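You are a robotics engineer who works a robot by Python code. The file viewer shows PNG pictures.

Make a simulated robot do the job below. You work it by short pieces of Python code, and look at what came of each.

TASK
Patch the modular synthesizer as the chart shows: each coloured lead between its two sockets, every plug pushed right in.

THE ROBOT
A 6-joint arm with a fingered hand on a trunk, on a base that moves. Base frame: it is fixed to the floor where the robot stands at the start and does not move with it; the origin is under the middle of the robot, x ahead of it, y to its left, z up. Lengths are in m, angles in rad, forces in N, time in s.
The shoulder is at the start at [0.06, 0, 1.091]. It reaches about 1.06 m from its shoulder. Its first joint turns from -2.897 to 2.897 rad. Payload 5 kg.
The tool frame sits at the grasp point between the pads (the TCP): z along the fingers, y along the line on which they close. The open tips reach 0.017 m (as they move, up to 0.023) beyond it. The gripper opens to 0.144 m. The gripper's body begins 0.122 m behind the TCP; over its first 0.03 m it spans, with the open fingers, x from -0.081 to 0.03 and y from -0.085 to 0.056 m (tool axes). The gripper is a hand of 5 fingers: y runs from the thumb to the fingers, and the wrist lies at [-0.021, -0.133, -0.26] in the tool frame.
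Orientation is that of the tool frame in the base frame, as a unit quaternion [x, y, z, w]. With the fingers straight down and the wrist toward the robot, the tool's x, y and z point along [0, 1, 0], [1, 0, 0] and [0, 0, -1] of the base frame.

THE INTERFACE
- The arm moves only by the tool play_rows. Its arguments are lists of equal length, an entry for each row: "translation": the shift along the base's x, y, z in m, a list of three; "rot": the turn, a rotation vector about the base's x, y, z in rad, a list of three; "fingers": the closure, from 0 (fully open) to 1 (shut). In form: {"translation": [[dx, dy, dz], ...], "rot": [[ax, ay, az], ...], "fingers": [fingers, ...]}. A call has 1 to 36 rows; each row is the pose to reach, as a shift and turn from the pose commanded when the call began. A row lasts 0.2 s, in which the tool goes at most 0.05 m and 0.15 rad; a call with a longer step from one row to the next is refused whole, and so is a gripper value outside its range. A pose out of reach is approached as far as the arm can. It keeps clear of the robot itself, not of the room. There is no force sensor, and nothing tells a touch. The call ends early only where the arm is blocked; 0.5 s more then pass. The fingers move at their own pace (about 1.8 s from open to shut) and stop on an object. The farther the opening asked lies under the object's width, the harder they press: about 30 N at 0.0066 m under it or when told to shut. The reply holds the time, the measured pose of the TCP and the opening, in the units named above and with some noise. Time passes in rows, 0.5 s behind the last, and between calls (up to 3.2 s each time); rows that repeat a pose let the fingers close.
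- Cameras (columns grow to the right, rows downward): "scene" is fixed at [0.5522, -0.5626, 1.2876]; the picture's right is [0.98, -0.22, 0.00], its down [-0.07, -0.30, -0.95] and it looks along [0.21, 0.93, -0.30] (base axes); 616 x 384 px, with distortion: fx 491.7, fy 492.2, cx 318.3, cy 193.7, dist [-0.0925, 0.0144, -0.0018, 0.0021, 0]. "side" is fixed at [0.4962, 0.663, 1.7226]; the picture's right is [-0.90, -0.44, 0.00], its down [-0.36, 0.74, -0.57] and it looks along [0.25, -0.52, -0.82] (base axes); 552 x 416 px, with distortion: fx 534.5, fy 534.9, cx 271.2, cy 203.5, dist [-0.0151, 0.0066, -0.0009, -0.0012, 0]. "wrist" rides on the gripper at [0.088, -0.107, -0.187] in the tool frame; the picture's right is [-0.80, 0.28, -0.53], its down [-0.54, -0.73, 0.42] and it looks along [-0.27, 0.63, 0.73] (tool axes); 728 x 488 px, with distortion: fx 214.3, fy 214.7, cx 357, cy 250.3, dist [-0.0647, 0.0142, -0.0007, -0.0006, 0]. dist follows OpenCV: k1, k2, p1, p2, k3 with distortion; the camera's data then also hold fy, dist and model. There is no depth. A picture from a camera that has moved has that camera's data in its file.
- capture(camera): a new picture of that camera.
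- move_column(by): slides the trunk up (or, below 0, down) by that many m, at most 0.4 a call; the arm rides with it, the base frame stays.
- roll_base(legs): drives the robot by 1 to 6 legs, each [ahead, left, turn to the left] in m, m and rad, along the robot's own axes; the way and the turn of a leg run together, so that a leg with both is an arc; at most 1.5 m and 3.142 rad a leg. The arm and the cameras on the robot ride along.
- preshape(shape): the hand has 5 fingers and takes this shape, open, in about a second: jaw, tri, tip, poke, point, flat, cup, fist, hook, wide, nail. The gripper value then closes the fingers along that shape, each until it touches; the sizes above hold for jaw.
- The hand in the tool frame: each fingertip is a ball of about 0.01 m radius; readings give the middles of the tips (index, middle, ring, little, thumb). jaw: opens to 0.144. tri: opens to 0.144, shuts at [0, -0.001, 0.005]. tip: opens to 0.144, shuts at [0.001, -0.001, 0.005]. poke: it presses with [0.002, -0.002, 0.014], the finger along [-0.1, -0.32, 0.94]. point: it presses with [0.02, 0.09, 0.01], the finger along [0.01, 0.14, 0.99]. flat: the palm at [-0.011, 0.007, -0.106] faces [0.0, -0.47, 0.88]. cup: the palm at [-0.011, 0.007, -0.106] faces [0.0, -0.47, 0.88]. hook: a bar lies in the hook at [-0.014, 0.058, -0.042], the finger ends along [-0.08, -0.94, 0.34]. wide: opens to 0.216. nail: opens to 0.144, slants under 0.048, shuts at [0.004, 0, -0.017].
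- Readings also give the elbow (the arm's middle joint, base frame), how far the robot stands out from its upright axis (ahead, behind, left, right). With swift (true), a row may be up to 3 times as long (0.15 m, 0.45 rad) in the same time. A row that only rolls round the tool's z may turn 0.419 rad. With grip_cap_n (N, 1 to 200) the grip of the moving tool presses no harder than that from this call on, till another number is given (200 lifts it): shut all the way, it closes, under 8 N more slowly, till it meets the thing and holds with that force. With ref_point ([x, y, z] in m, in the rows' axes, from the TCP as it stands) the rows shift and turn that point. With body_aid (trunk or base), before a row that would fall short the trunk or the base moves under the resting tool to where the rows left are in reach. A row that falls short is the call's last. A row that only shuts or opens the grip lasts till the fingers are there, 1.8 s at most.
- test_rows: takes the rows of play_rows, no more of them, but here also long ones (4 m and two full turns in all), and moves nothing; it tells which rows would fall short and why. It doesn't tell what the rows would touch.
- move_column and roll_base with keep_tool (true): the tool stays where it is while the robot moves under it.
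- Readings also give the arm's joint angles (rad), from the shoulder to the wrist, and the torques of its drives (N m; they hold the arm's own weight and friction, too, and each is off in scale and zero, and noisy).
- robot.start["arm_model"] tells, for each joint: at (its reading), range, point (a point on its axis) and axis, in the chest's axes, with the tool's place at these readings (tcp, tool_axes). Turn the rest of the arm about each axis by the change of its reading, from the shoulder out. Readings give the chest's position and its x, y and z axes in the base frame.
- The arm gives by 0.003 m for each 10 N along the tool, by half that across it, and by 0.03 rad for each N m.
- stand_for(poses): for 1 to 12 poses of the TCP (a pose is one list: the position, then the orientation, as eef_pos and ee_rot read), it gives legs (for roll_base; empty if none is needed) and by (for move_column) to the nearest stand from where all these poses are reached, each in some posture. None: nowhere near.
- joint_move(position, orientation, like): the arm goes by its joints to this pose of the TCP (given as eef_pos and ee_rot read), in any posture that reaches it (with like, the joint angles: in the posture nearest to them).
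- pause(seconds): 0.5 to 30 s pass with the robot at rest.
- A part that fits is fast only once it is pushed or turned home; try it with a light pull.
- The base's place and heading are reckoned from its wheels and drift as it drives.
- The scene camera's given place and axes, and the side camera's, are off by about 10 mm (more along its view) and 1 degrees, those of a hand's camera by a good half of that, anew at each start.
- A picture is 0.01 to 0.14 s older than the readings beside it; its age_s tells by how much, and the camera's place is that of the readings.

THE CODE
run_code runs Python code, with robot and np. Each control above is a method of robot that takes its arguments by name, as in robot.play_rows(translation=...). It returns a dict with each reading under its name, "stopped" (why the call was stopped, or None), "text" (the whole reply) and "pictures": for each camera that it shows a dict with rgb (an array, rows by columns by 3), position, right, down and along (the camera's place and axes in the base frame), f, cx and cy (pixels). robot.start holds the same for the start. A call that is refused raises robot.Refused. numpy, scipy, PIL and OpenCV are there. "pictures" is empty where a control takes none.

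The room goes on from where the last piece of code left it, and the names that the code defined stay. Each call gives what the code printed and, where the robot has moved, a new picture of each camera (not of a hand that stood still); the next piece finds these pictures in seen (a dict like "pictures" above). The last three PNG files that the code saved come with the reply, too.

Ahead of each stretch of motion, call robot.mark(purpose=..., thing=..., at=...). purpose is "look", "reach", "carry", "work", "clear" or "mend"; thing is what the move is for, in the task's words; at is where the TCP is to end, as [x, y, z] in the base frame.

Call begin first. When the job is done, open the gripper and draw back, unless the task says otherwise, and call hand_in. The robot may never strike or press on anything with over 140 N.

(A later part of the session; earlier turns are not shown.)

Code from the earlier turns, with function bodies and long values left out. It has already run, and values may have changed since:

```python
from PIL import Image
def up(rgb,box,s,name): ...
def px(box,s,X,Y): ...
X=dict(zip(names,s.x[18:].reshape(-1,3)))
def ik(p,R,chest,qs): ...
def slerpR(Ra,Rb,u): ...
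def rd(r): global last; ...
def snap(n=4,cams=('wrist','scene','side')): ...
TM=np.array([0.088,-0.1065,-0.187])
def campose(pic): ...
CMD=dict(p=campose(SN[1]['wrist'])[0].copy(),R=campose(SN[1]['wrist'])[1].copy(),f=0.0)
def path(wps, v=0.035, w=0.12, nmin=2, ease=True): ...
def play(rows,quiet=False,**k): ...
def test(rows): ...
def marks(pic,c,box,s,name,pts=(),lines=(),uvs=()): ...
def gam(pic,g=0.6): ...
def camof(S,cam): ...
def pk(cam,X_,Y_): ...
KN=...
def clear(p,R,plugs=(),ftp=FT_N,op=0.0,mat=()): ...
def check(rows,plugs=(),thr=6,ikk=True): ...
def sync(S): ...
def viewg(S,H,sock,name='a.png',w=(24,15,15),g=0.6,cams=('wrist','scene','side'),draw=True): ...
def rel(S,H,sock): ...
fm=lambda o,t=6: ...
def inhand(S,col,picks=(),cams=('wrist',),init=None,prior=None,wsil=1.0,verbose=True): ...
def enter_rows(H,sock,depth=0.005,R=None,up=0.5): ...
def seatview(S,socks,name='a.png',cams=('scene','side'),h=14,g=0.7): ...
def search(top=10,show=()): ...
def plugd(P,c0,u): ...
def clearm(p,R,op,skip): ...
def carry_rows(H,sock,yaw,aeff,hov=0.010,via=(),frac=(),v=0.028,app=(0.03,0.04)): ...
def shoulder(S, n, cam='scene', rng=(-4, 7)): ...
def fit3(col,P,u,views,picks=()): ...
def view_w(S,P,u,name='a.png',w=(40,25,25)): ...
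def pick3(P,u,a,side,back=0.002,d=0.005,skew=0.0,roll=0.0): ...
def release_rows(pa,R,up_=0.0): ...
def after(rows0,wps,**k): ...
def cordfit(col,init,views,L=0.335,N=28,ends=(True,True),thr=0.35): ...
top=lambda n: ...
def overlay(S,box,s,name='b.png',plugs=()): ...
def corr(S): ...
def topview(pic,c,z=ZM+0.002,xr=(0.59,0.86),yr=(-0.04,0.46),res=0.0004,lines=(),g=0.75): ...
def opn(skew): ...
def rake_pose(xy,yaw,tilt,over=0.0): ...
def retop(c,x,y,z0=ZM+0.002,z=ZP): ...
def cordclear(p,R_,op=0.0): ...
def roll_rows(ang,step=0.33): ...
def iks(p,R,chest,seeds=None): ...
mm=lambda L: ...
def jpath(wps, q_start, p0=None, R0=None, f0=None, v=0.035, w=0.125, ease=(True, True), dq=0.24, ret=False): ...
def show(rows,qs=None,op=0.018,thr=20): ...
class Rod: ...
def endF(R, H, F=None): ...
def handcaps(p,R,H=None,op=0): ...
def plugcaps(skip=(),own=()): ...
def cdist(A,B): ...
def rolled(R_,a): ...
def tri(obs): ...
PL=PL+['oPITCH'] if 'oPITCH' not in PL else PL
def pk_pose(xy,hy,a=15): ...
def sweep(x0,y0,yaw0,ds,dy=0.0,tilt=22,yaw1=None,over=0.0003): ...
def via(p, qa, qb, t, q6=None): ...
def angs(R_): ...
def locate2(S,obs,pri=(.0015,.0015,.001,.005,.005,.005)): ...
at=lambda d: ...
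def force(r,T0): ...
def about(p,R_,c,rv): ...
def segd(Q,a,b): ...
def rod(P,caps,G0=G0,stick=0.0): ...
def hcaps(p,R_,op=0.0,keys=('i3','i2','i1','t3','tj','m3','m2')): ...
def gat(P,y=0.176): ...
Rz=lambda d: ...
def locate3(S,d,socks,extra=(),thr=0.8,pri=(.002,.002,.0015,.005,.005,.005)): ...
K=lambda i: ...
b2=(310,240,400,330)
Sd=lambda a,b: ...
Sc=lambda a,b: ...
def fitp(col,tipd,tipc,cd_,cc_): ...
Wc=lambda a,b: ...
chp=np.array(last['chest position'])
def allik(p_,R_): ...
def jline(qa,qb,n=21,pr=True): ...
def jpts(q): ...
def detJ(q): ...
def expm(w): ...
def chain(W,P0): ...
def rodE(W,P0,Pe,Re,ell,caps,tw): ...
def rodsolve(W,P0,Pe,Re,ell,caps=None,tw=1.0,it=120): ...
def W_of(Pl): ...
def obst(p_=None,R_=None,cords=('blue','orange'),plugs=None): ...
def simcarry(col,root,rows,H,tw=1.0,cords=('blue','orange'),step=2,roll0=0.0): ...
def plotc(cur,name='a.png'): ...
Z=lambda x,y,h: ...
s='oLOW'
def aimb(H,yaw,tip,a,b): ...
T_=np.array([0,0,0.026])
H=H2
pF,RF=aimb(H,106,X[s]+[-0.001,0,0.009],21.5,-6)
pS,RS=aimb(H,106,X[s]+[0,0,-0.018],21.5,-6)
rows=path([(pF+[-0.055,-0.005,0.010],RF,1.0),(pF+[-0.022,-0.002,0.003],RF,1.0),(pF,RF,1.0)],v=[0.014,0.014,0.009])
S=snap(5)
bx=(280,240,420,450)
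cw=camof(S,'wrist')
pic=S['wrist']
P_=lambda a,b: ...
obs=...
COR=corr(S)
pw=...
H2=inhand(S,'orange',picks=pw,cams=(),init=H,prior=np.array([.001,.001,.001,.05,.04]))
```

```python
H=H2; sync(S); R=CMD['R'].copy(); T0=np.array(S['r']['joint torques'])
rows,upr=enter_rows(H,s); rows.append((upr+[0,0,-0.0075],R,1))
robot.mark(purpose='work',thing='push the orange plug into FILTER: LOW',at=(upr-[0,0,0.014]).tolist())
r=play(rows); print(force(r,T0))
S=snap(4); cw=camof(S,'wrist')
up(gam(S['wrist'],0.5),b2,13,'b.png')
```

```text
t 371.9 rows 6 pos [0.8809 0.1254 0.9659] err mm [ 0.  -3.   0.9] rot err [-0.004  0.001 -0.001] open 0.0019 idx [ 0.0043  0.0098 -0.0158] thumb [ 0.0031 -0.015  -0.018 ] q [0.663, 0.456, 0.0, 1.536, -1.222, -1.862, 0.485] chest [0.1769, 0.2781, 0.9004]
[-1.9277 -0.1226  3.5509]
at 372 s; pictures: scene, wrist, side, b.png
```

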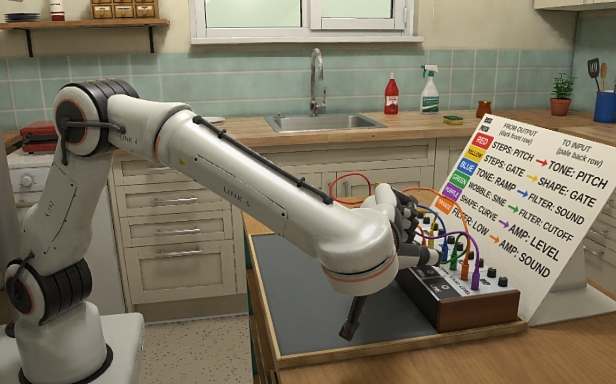

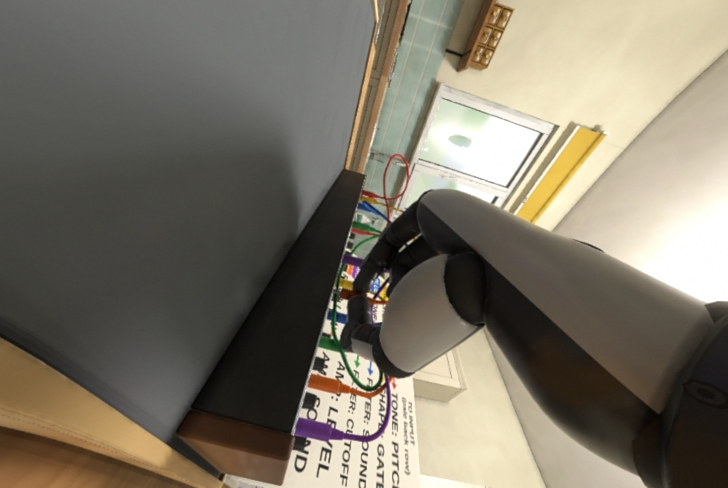

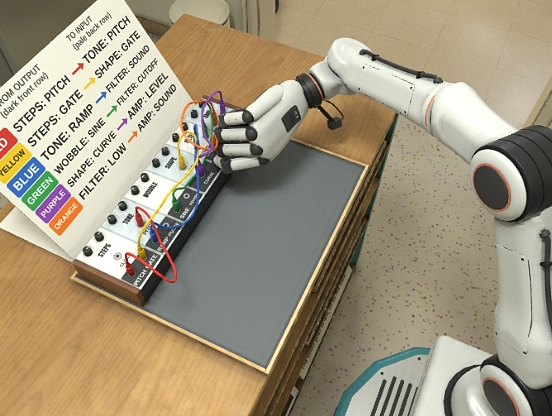

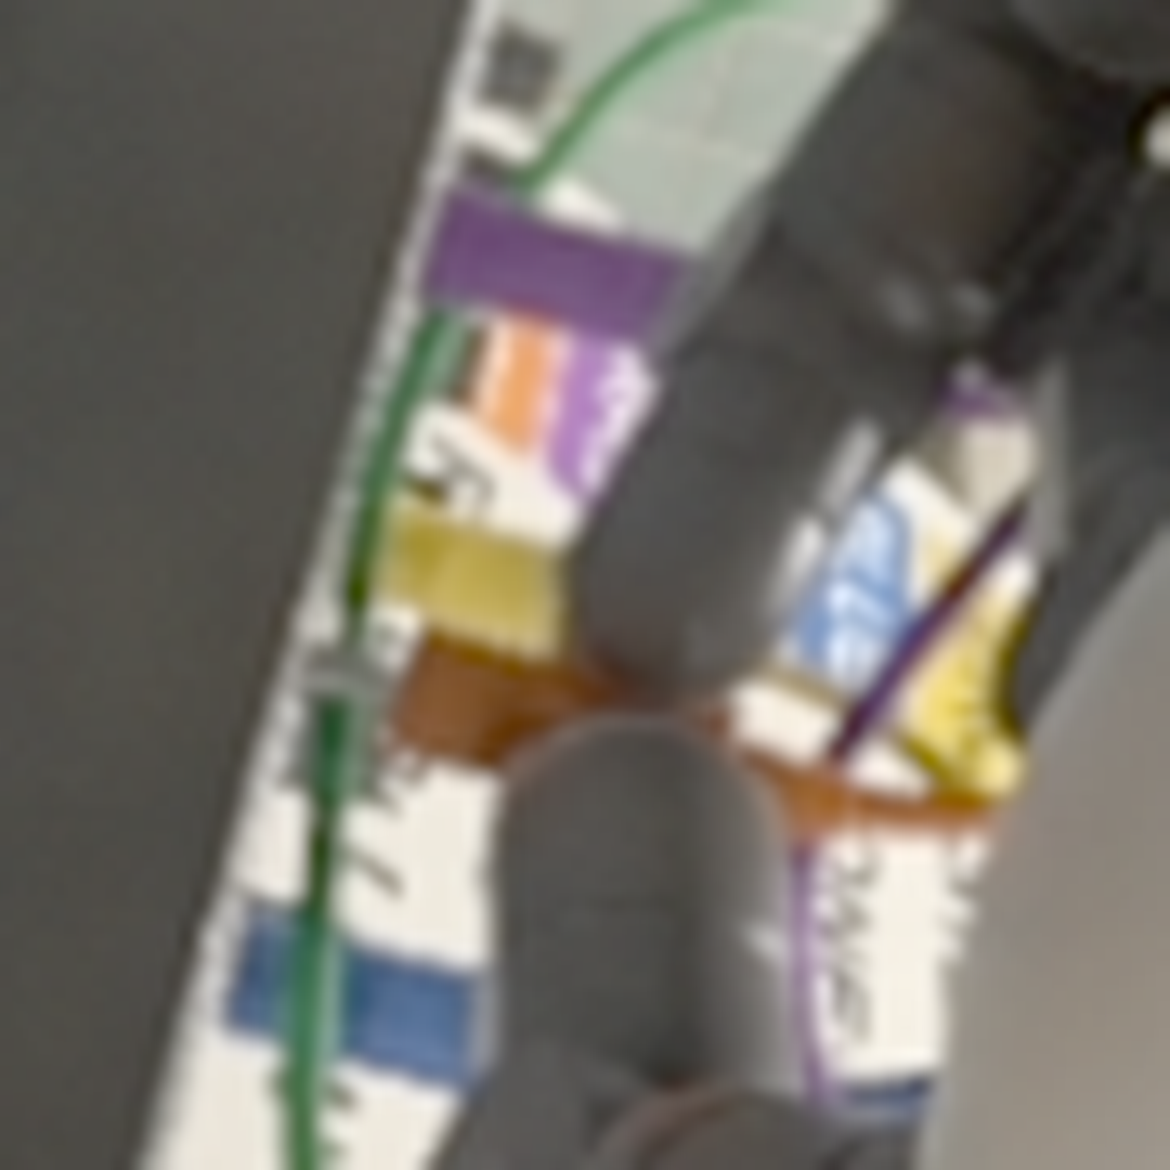

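```python
pic=S['wrist']; pic['orig']={k:np.array(pic[k]) for k in('position','right','down','along')}; pic['position']=pic['orig']['position']+COR; cw=camof(S,'wrist')
marks(dict(rgb=gam(S['wrist'],0.55)),cw,bx,6.5,'b.png',pts=[X[n]+[0,0,h] for n in PL for h in (0,0.026)]+[X['oLOW']+[0,0,h] for h in (0,0.0075,0.0425)]+[np.array(k)+[0,0,0.007] for k in KN])
viewg(S,H,s,w=(24,20,16),cams=('wrist','scene')); rel(S,H,s)
```

```text
tip-socket [-3.61 -3.54 -5.22] lean deg [-6.1 -3.1] hand-cmd [-0.7 -2.1  2.3]
at 372 s; pictures: b.png, a.png
```

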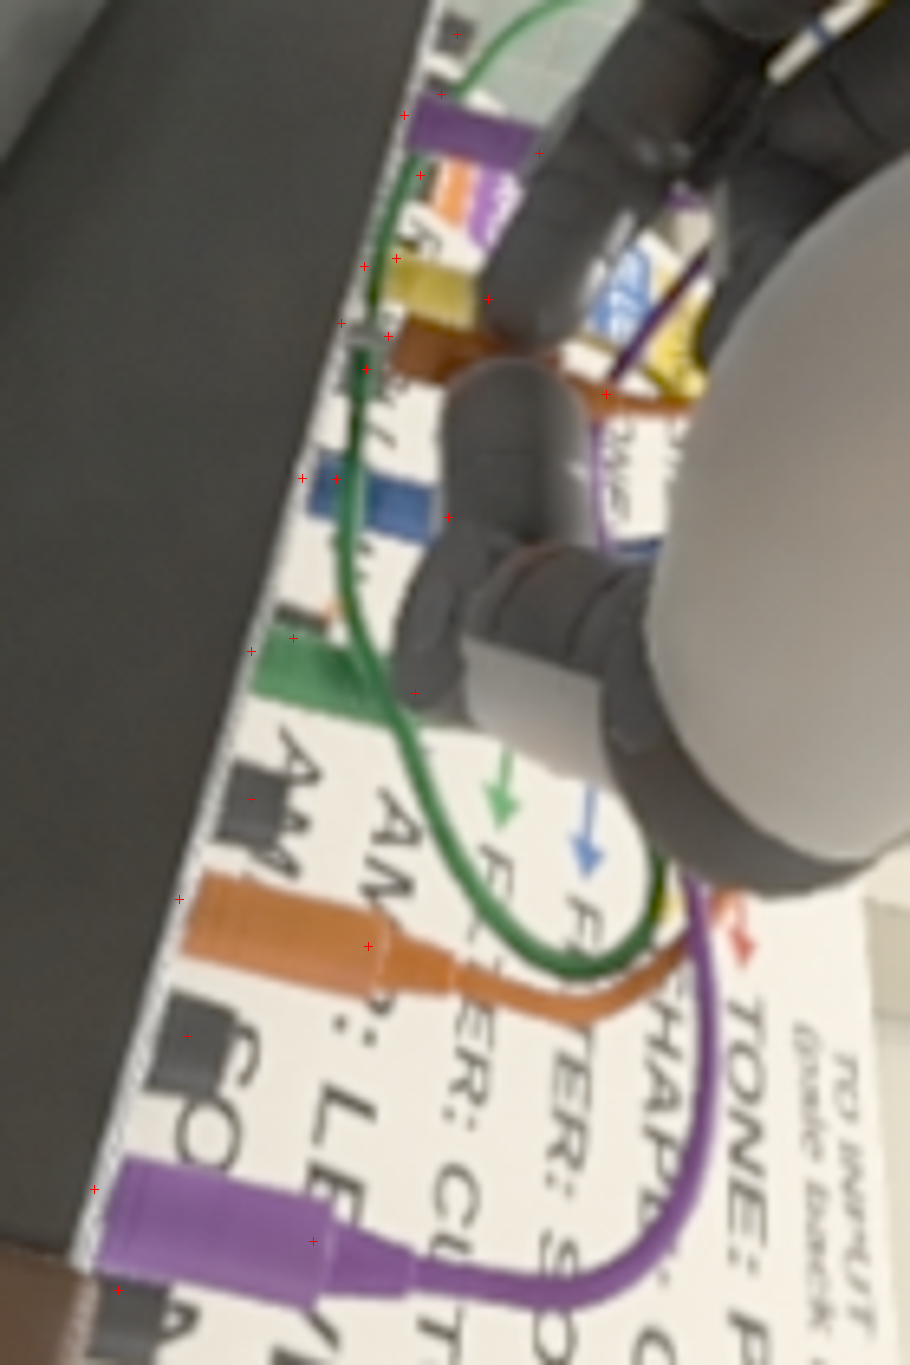

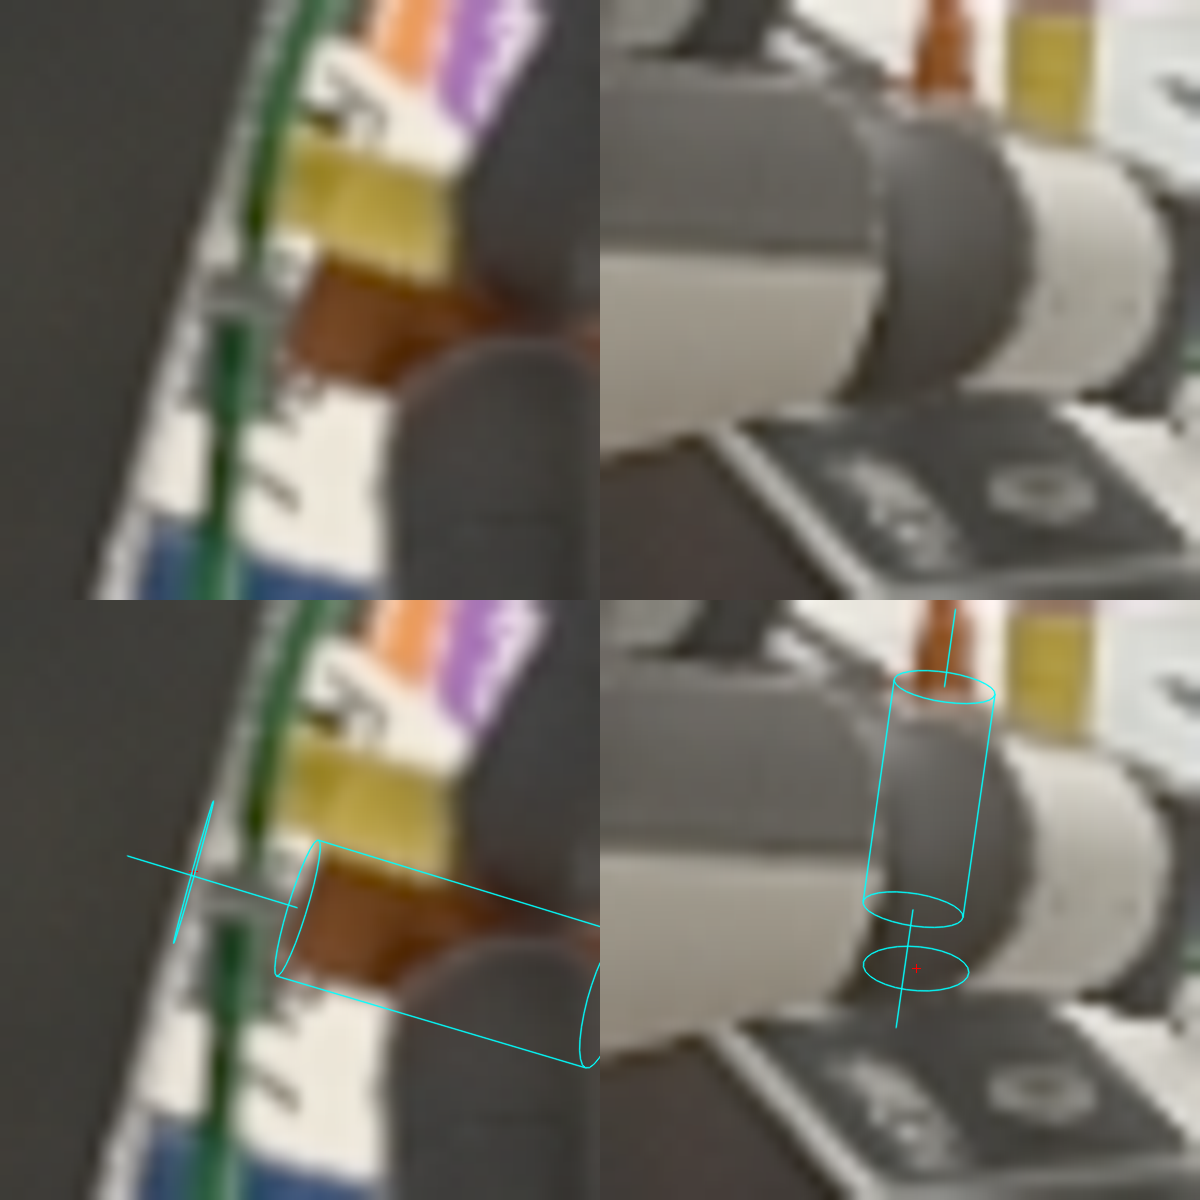

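```python
r=play([(CMD['p'],R,1.0)],grip_cap_n=21,quiet=True)
r=play([(upr+np.array([0.0008*k,0.0,-d*1e-3]),R,1.0) for d,k in ((10,0),(14,0.3),(18,0.7),(21.5,1),(24,1))]); print(force(r,T0))
S=snap(4)
pic=S['wrist']; pic['orig']={k:np.array(pic[k]) for k in('position','right','down','along')}; pic['position']=pic['orig']['position']+COR
cw=camof(S,'wrist')
marks(dict(rgb=gam(S['wrist'],0.5)),cw,(310,240,410,400),8,'b.png',pts=[X[s]+[0,0,h] for h in (0,0.026,0.035)]+[X[n]+[0,0,h] for n in ('iASOUND','oCURVE') for h in (0,0.026,0.035)]+[np.array(k)+[0,0,0.014] for k in KN])
seatview(S,[s,'iASOUND'],name='a.png',h=18); print(shoulder(S,s,'scene'))
```

```text
t 374.3 rows 5 pos [0.8814 0.1251 0.9554] err mm [-0.3 -3.3  6.9] rot err [-0.005 -0.004 -0.002] open 0.0009 idx [ 0.0051  0.0101 -0.0152] thumb [-0.0001 -0.0136 -0.0176] q [0.661, 0.466, 0.0, 1.55, -1.225, -1.85, 0.45] chest [0.1763, 0.279, 0.9001]
[-2.9866 -1.3339 14.9652]
(-2.0, 12.5)
at 374 s; pictures: scene, wrist, side, b.png, a.png
```

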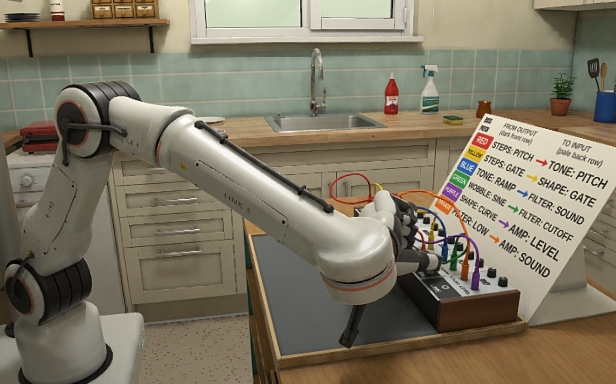

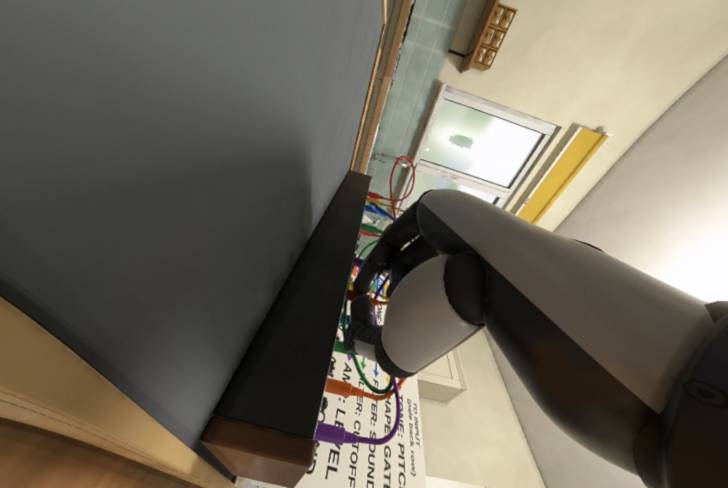

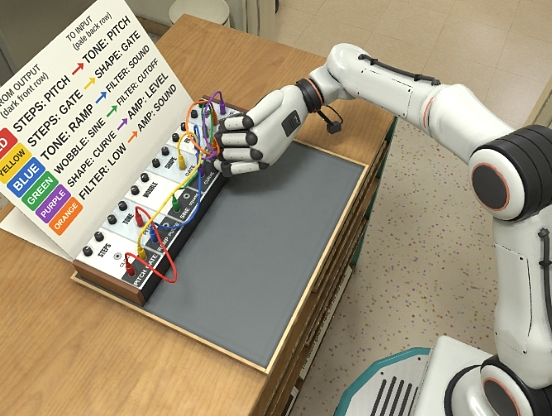

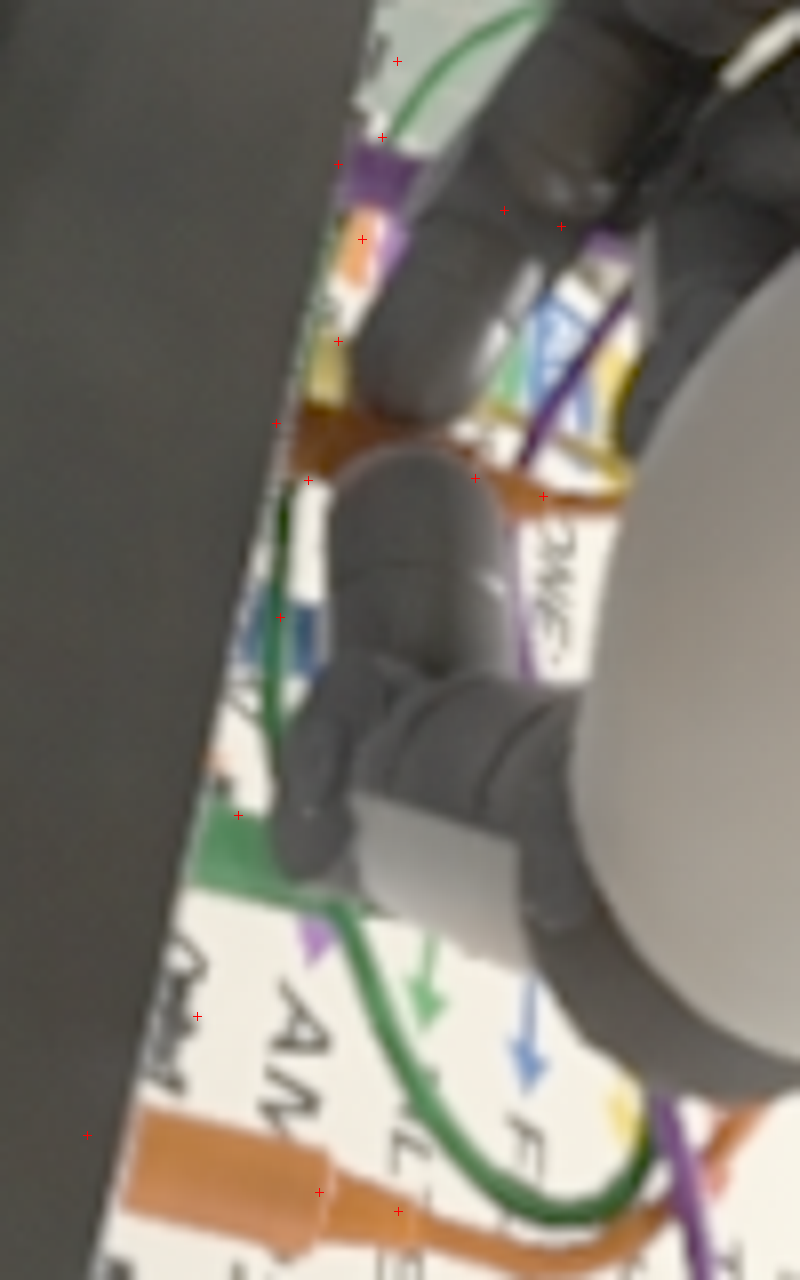

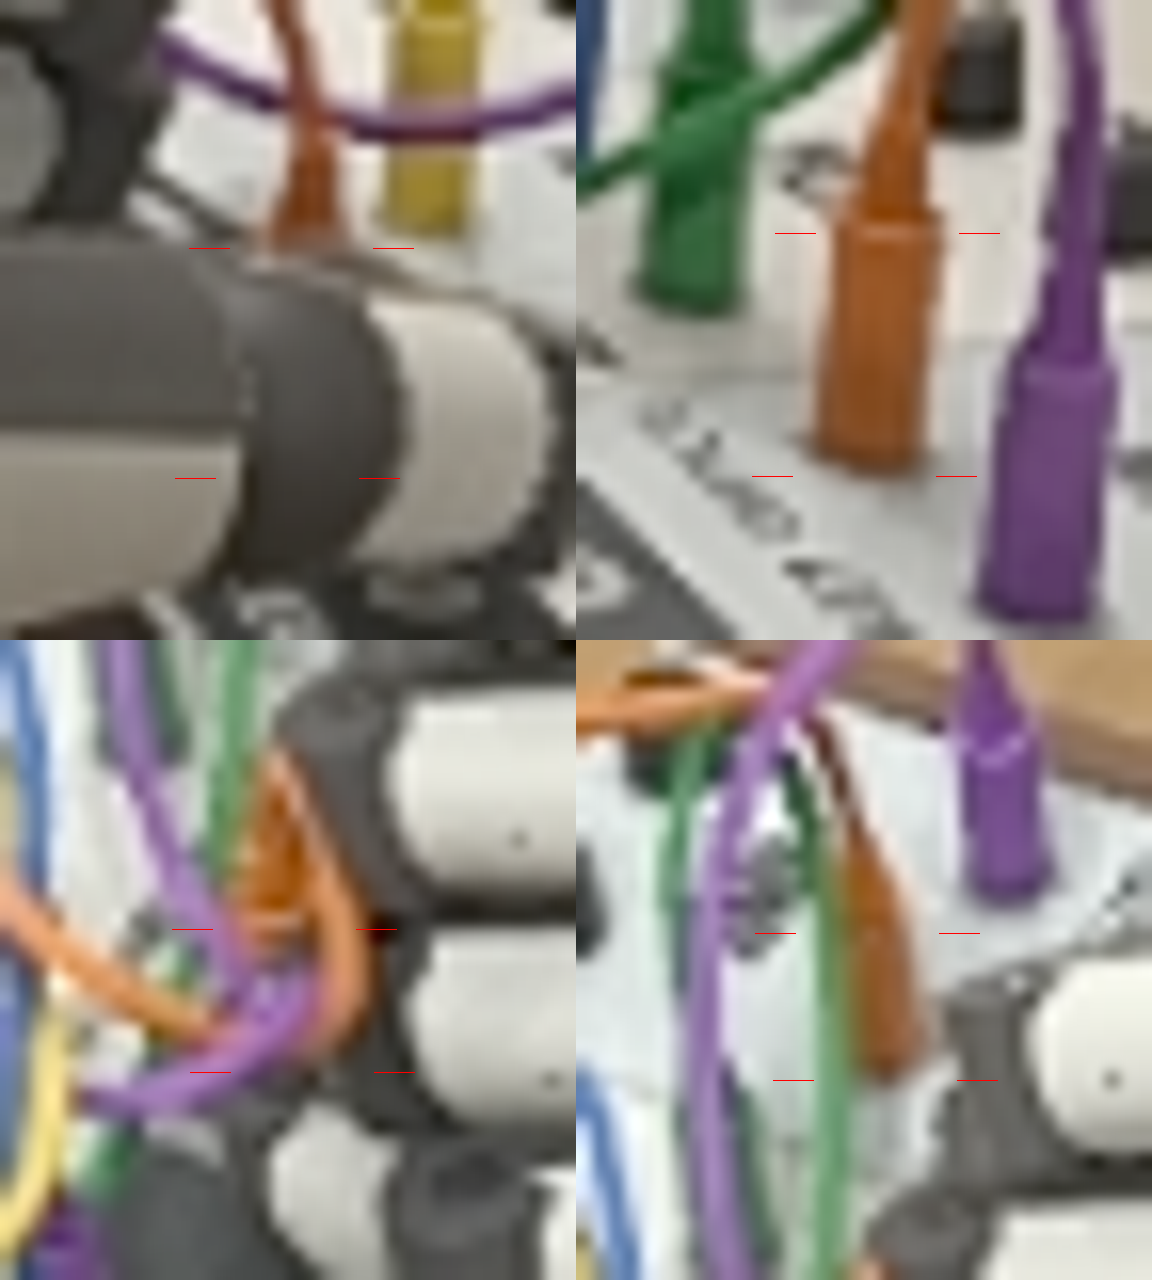

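```python
if s not in PL: PL.append(s)
pa=0.5*(campose(S['wrist'])[0]-COR+S['p'])+COR+[0.001,0.001,0]; R=CMD['R'].copy(); print(pa,CMD['p'])
rel_=release_rows(pa,R); e0=rel_[-1][0]; qa,_=ik(e0,R,chp,last['joint angles'])
Rend=aimb(H,100,X[s],24,0)[1]
w=[(e0-R[:,2]*0.035,R,0.87),(e0-R[:,2]*0.085+[0,0,0.002],slerpR(R,Rend,0.5),0.7),(np.array([0.735,0.10,1.035]),Rend,0.25)]
rows,qs=jpath(w,qa,*rel_[-1],v=[0.013,0.018,0.018],ease=(False,True),ret=True); rows=rows+[(rows[-1][0],Rend,0.0)]
show(rows[:-1],qs,thr=15); test(rel_+rows)
robot.mark(purpose='clear',thing='orange plug in FILTER: LOW; hand away from the synthesizer',at=rows[-1][0].tolist())
r=play(rel_+rows)
S=snap(6)
print({n:(shoulder(S,n,'scene'),shoulder(S,n,'side')) for n in PL})
up(gam(S['scene'],0.7),(320,160,520,310),8,'a.png'); up(gam(S['side'],0.8),(70,75,280,315),6,'b.png')
seatview(S,['oLOW','iLEVEL','iASOUND','iCUTOFF','iFSOUND','oCURVE'],name='c.png')
```

```text
[0.8808 0.1278 0.955 ] [0.8817 0.1284 0.9485]
0 [0.866 0.124 0.971] 0.88 [ 0.68  0.43  1.56 -1.21 -1.9   0.5 ] 0 {'purple': (-10.3, 't3'), 'orange': (13.4, 'i3')} {}
1 [0.855 0.121 0.975] 0.88 [ 0.69  0.41  1.58 -1.21 -1.92  0.51] 0 {'purple': (0.8, 't3')} {}
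2 [0.844 0.115 0.982] 0.85 [ 0.71  0.38  1.61 -1.21 -1.93  0.51] 0 {'purple': (12.6, 'i2')} {}
3 [0.829 0.109 0.989] 0.79 [ 0.74  0.34  1.64 -1.23 -1.93  0.51] 0 {} {}
4 [0.813 0.105 0.995] 0.74 [ 0.76  0.29  1.68 -1.25 -1.92  0.51] 0 {} {}
5 [0.798 0.101 1.003] 0.67 [ 0.78  0.24  1.71 -1.26 -1.92  0.51] 0 {} {}
6 [0.783 0.098 1.011] 0.56 [ 0.8   0.19  1.75 -1.27 -1.93  0.51] 0 {} {}
7 [0.767 0.098 1.019] 0.46 [ 0.82  0.14  1.78 -1.28 -1.94  0.52] 0 {} {}
8 [0.751 0.098 1.027] 0.36 [ 0.85  0.1   1.81 -1.29 -1.95  0.54] 0 {} {}
9 [0.74  0.099 1.033] 0.28 [ 0.86  0.06  1.83 -1.29 -1.96  0.55] 0 {} {}
10 [0.735 0.1   1.035] 0.25 [ 0.87  0.05  1.84 -1.29 -1.97  0.55] 0 {} {}
every row is in reach
fingertips at the last pose, as now bent (base frame): [[0.718, 0.106, 1.038], [0.666, 0.084, 1.081], [0.668, 0.081, 1.107], [0.667, 0.08, 1.125], [0.722, 0.082, 1.043]]
t 382.4 rows 16 pos [0.7363 0.0988 1.0363] err mm [ 1.3 -1.2  1.3] rot err [-0.     0.006 -0.002] open 0.1318 idx [0.0009 0.0807 0.0037] thumb [ 0.0004 -0.0824  0.0028] q [0.871, 0.051, 0.0, 1.829, -1.292, -1.972, 0.567] chest [0.1766, 0.279, 0.9]
{'iCUTOFF': ((-4.0, 13.8), (1.25, 14.1)), 'oSINE': ((6.75, 22.7), (0.75, 19.6)), 'iFSOUND': ((0.5, 7.2), (1.5, 2.9)), 'oRAMP': ((-4.0, 4.3), (1.75, 19.3)), 'iGATE': ((-0.5, 15.4), (0.25, 6.8)), 'iPITCH': ((-1.75, 7.7), (0.5, 8.4)), 'oGATE': ((-0.25, 6.8), (1.5, 21.2)), 'oPITCH': ((2.25, 11.7), (1.5, 25.8)), 'oCURVE': ((3.0, 13.3), (-1.0, 8.6)), 'iASOUND': ((0.0, 19.5), (-3.75, 3.4)), 'iLEVEL': ((0.25, 11.0), (0.0, 11.4)), 'oLOW': ((-0.5, 3.4), (0.5, 8.8))}
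at 384 s; pictures: scene, wrist, side, a.png, b.png, c.png
```

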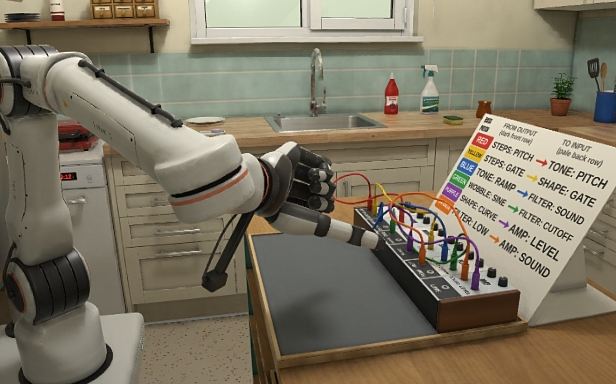

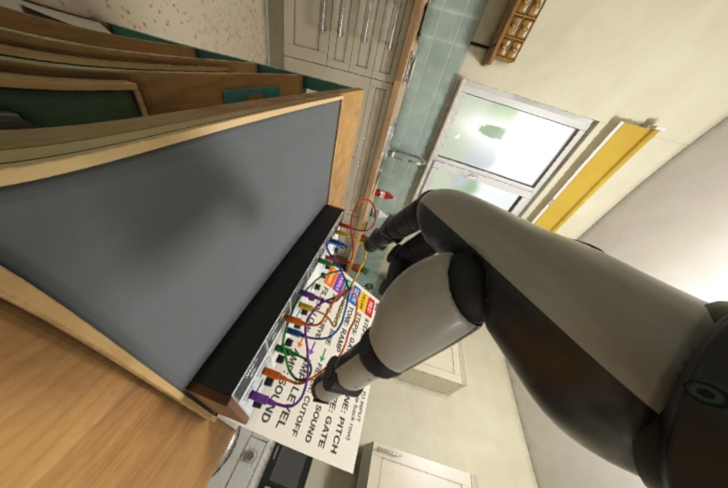

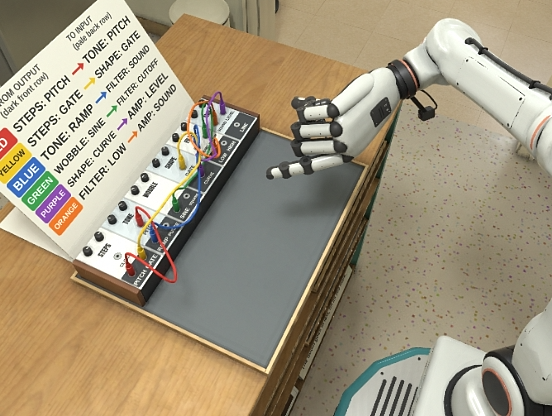

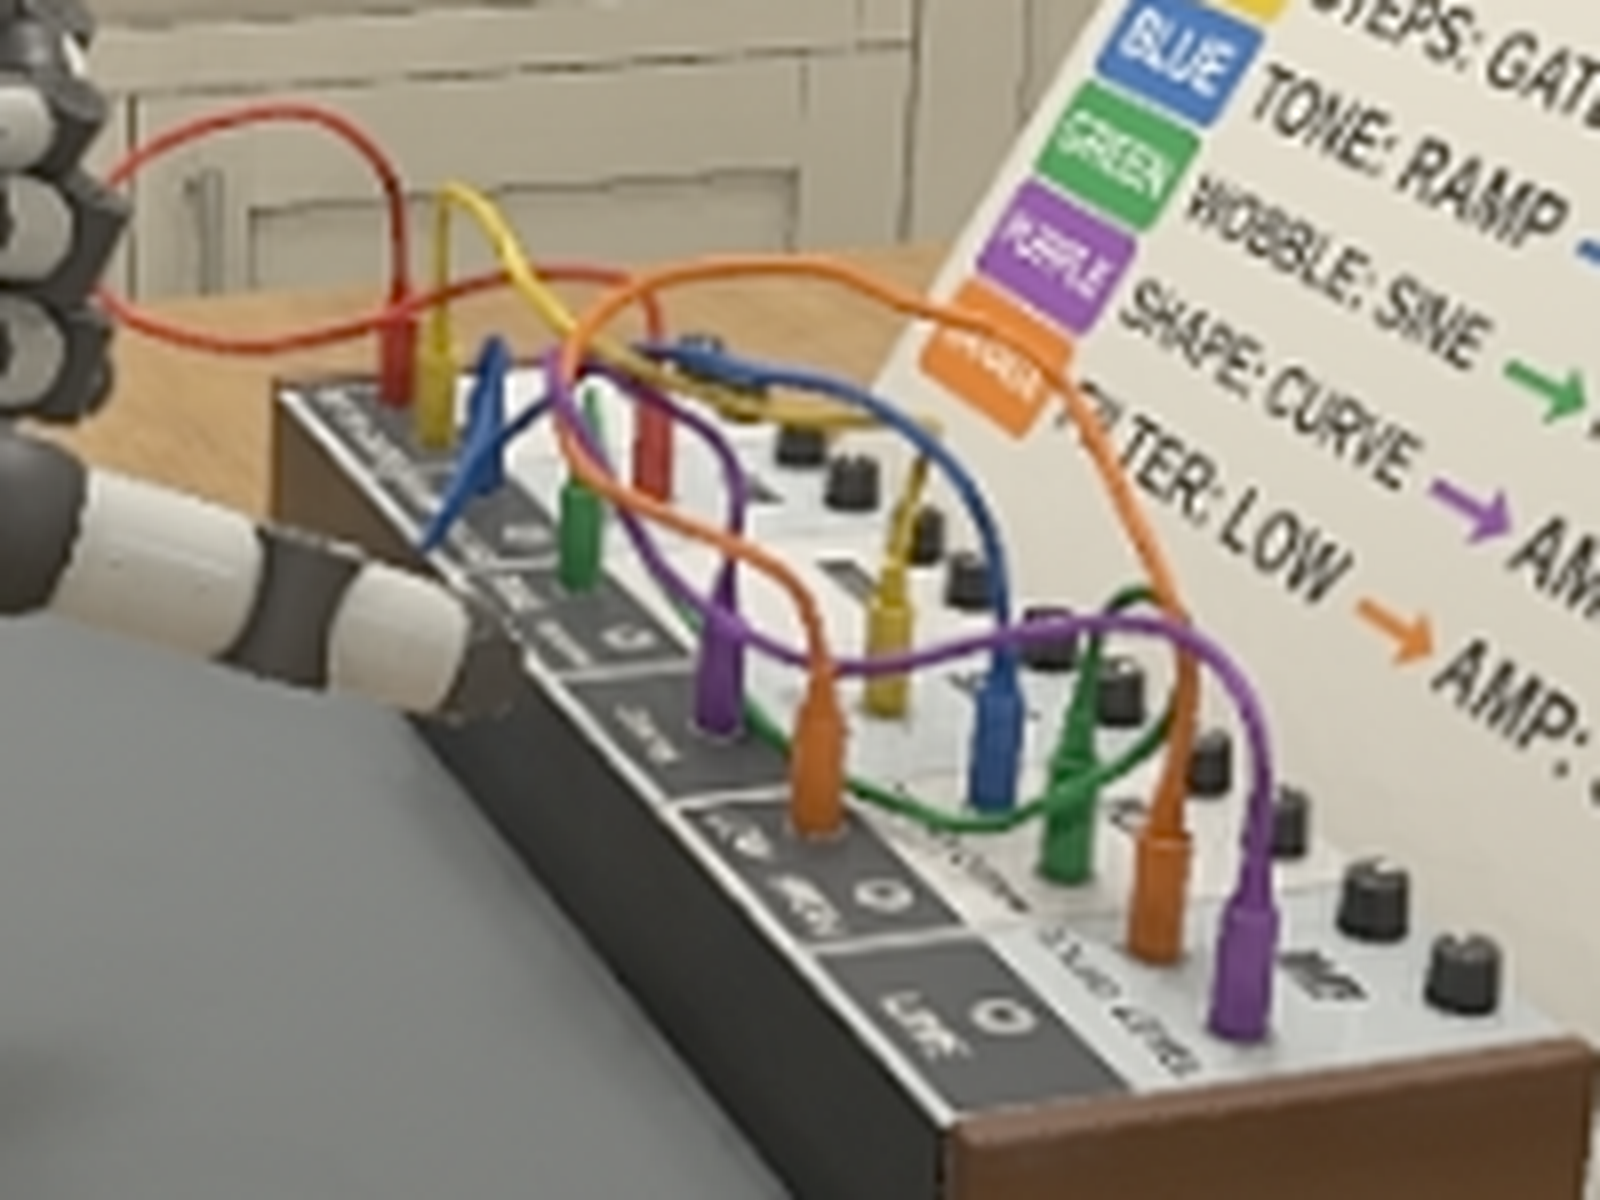

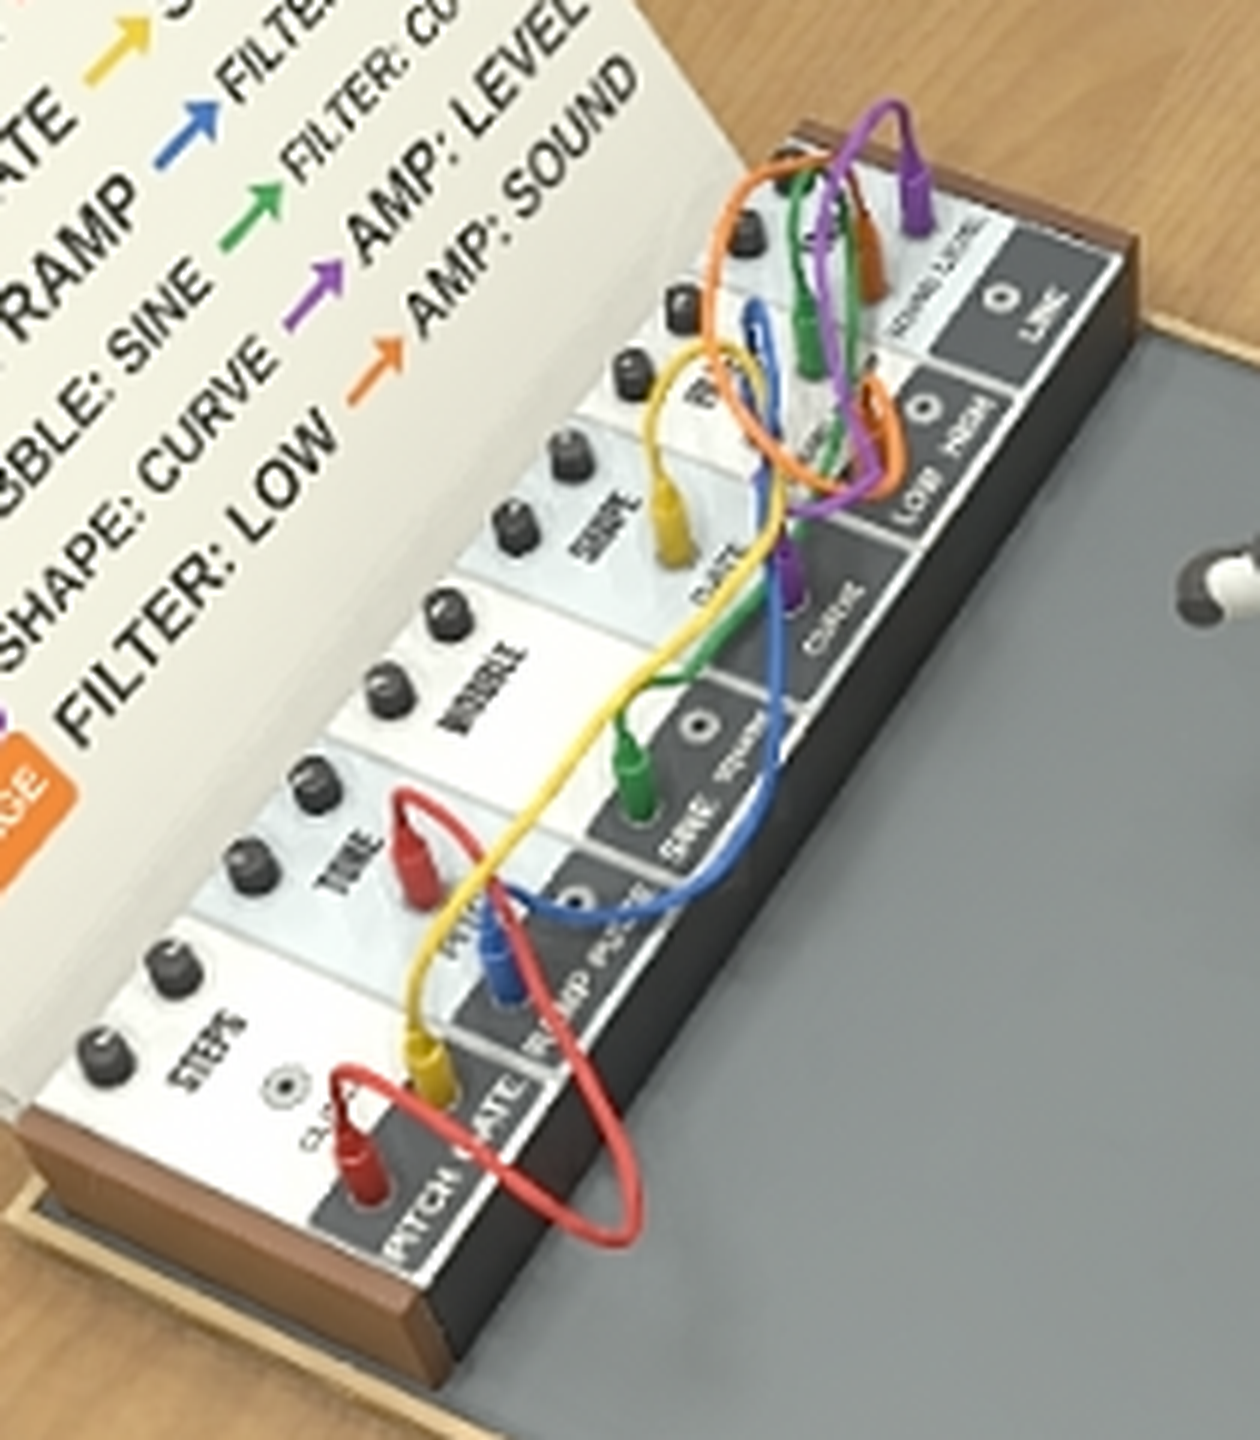

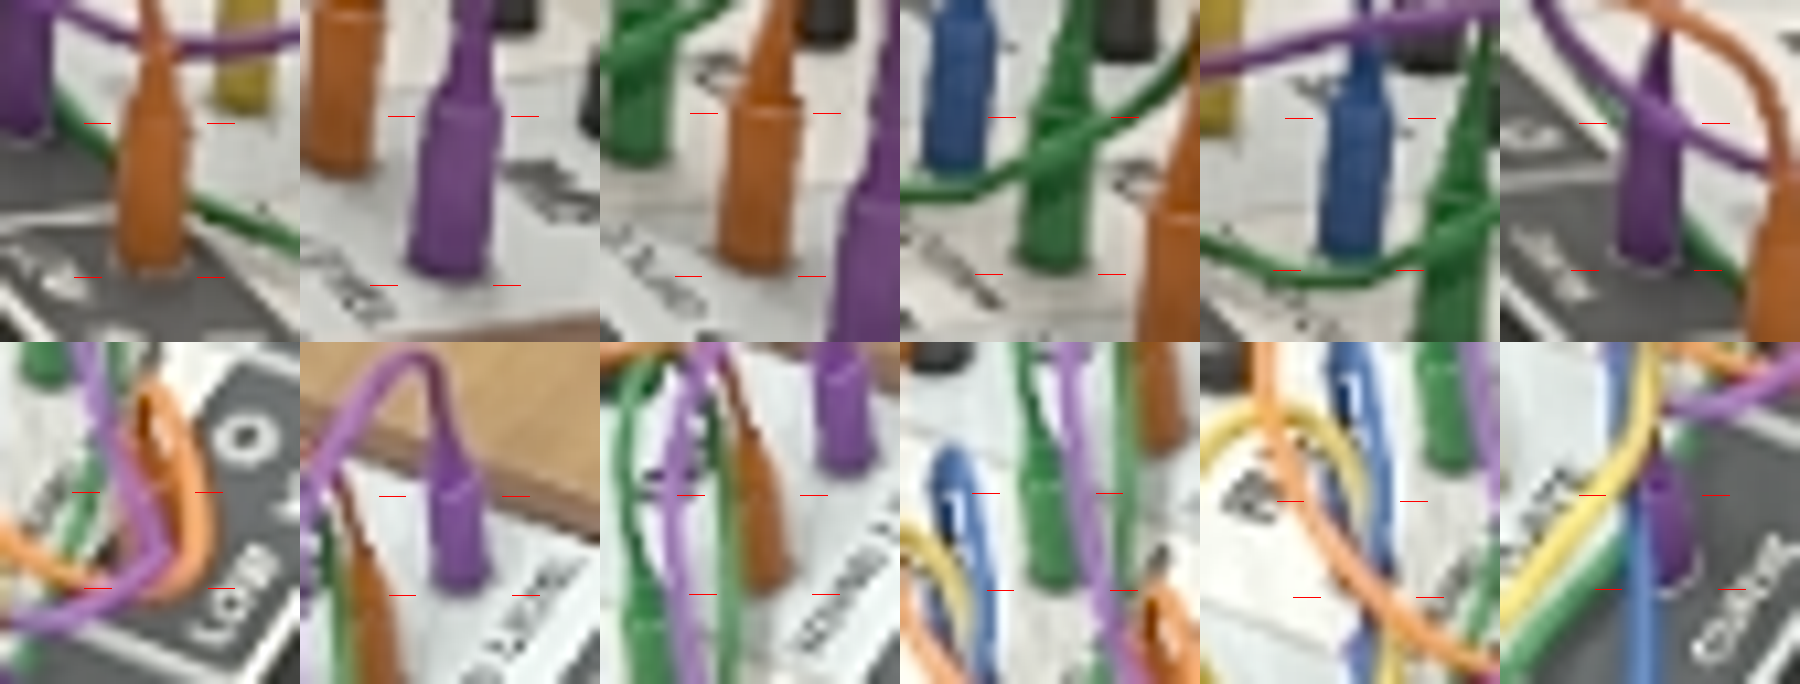

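```python
seatview(S,['iGATE','oSINE','iPITCH','oRAMP','oGATE','oPITCH'],name='a.png')
up(gam(S['scene'],0.8),(420,105,616,300),7,'b.png')
st=robot.start['pictures']['side']['rgb']; box=(65,85,280,315)
A=np.array(Image.fromarray(st).crop(box).resize((860,920),Image.LANCZOS)); B=np.array(Image.fromarray(S['side']['rgb']).crop(box).resize((860,920),Image.LANCZOS))
Image.fromarray(np.concatenate([A,B],1)).save('c.png')
```

```text
at 384 s; pictures: a.png, b.png, c.png
```

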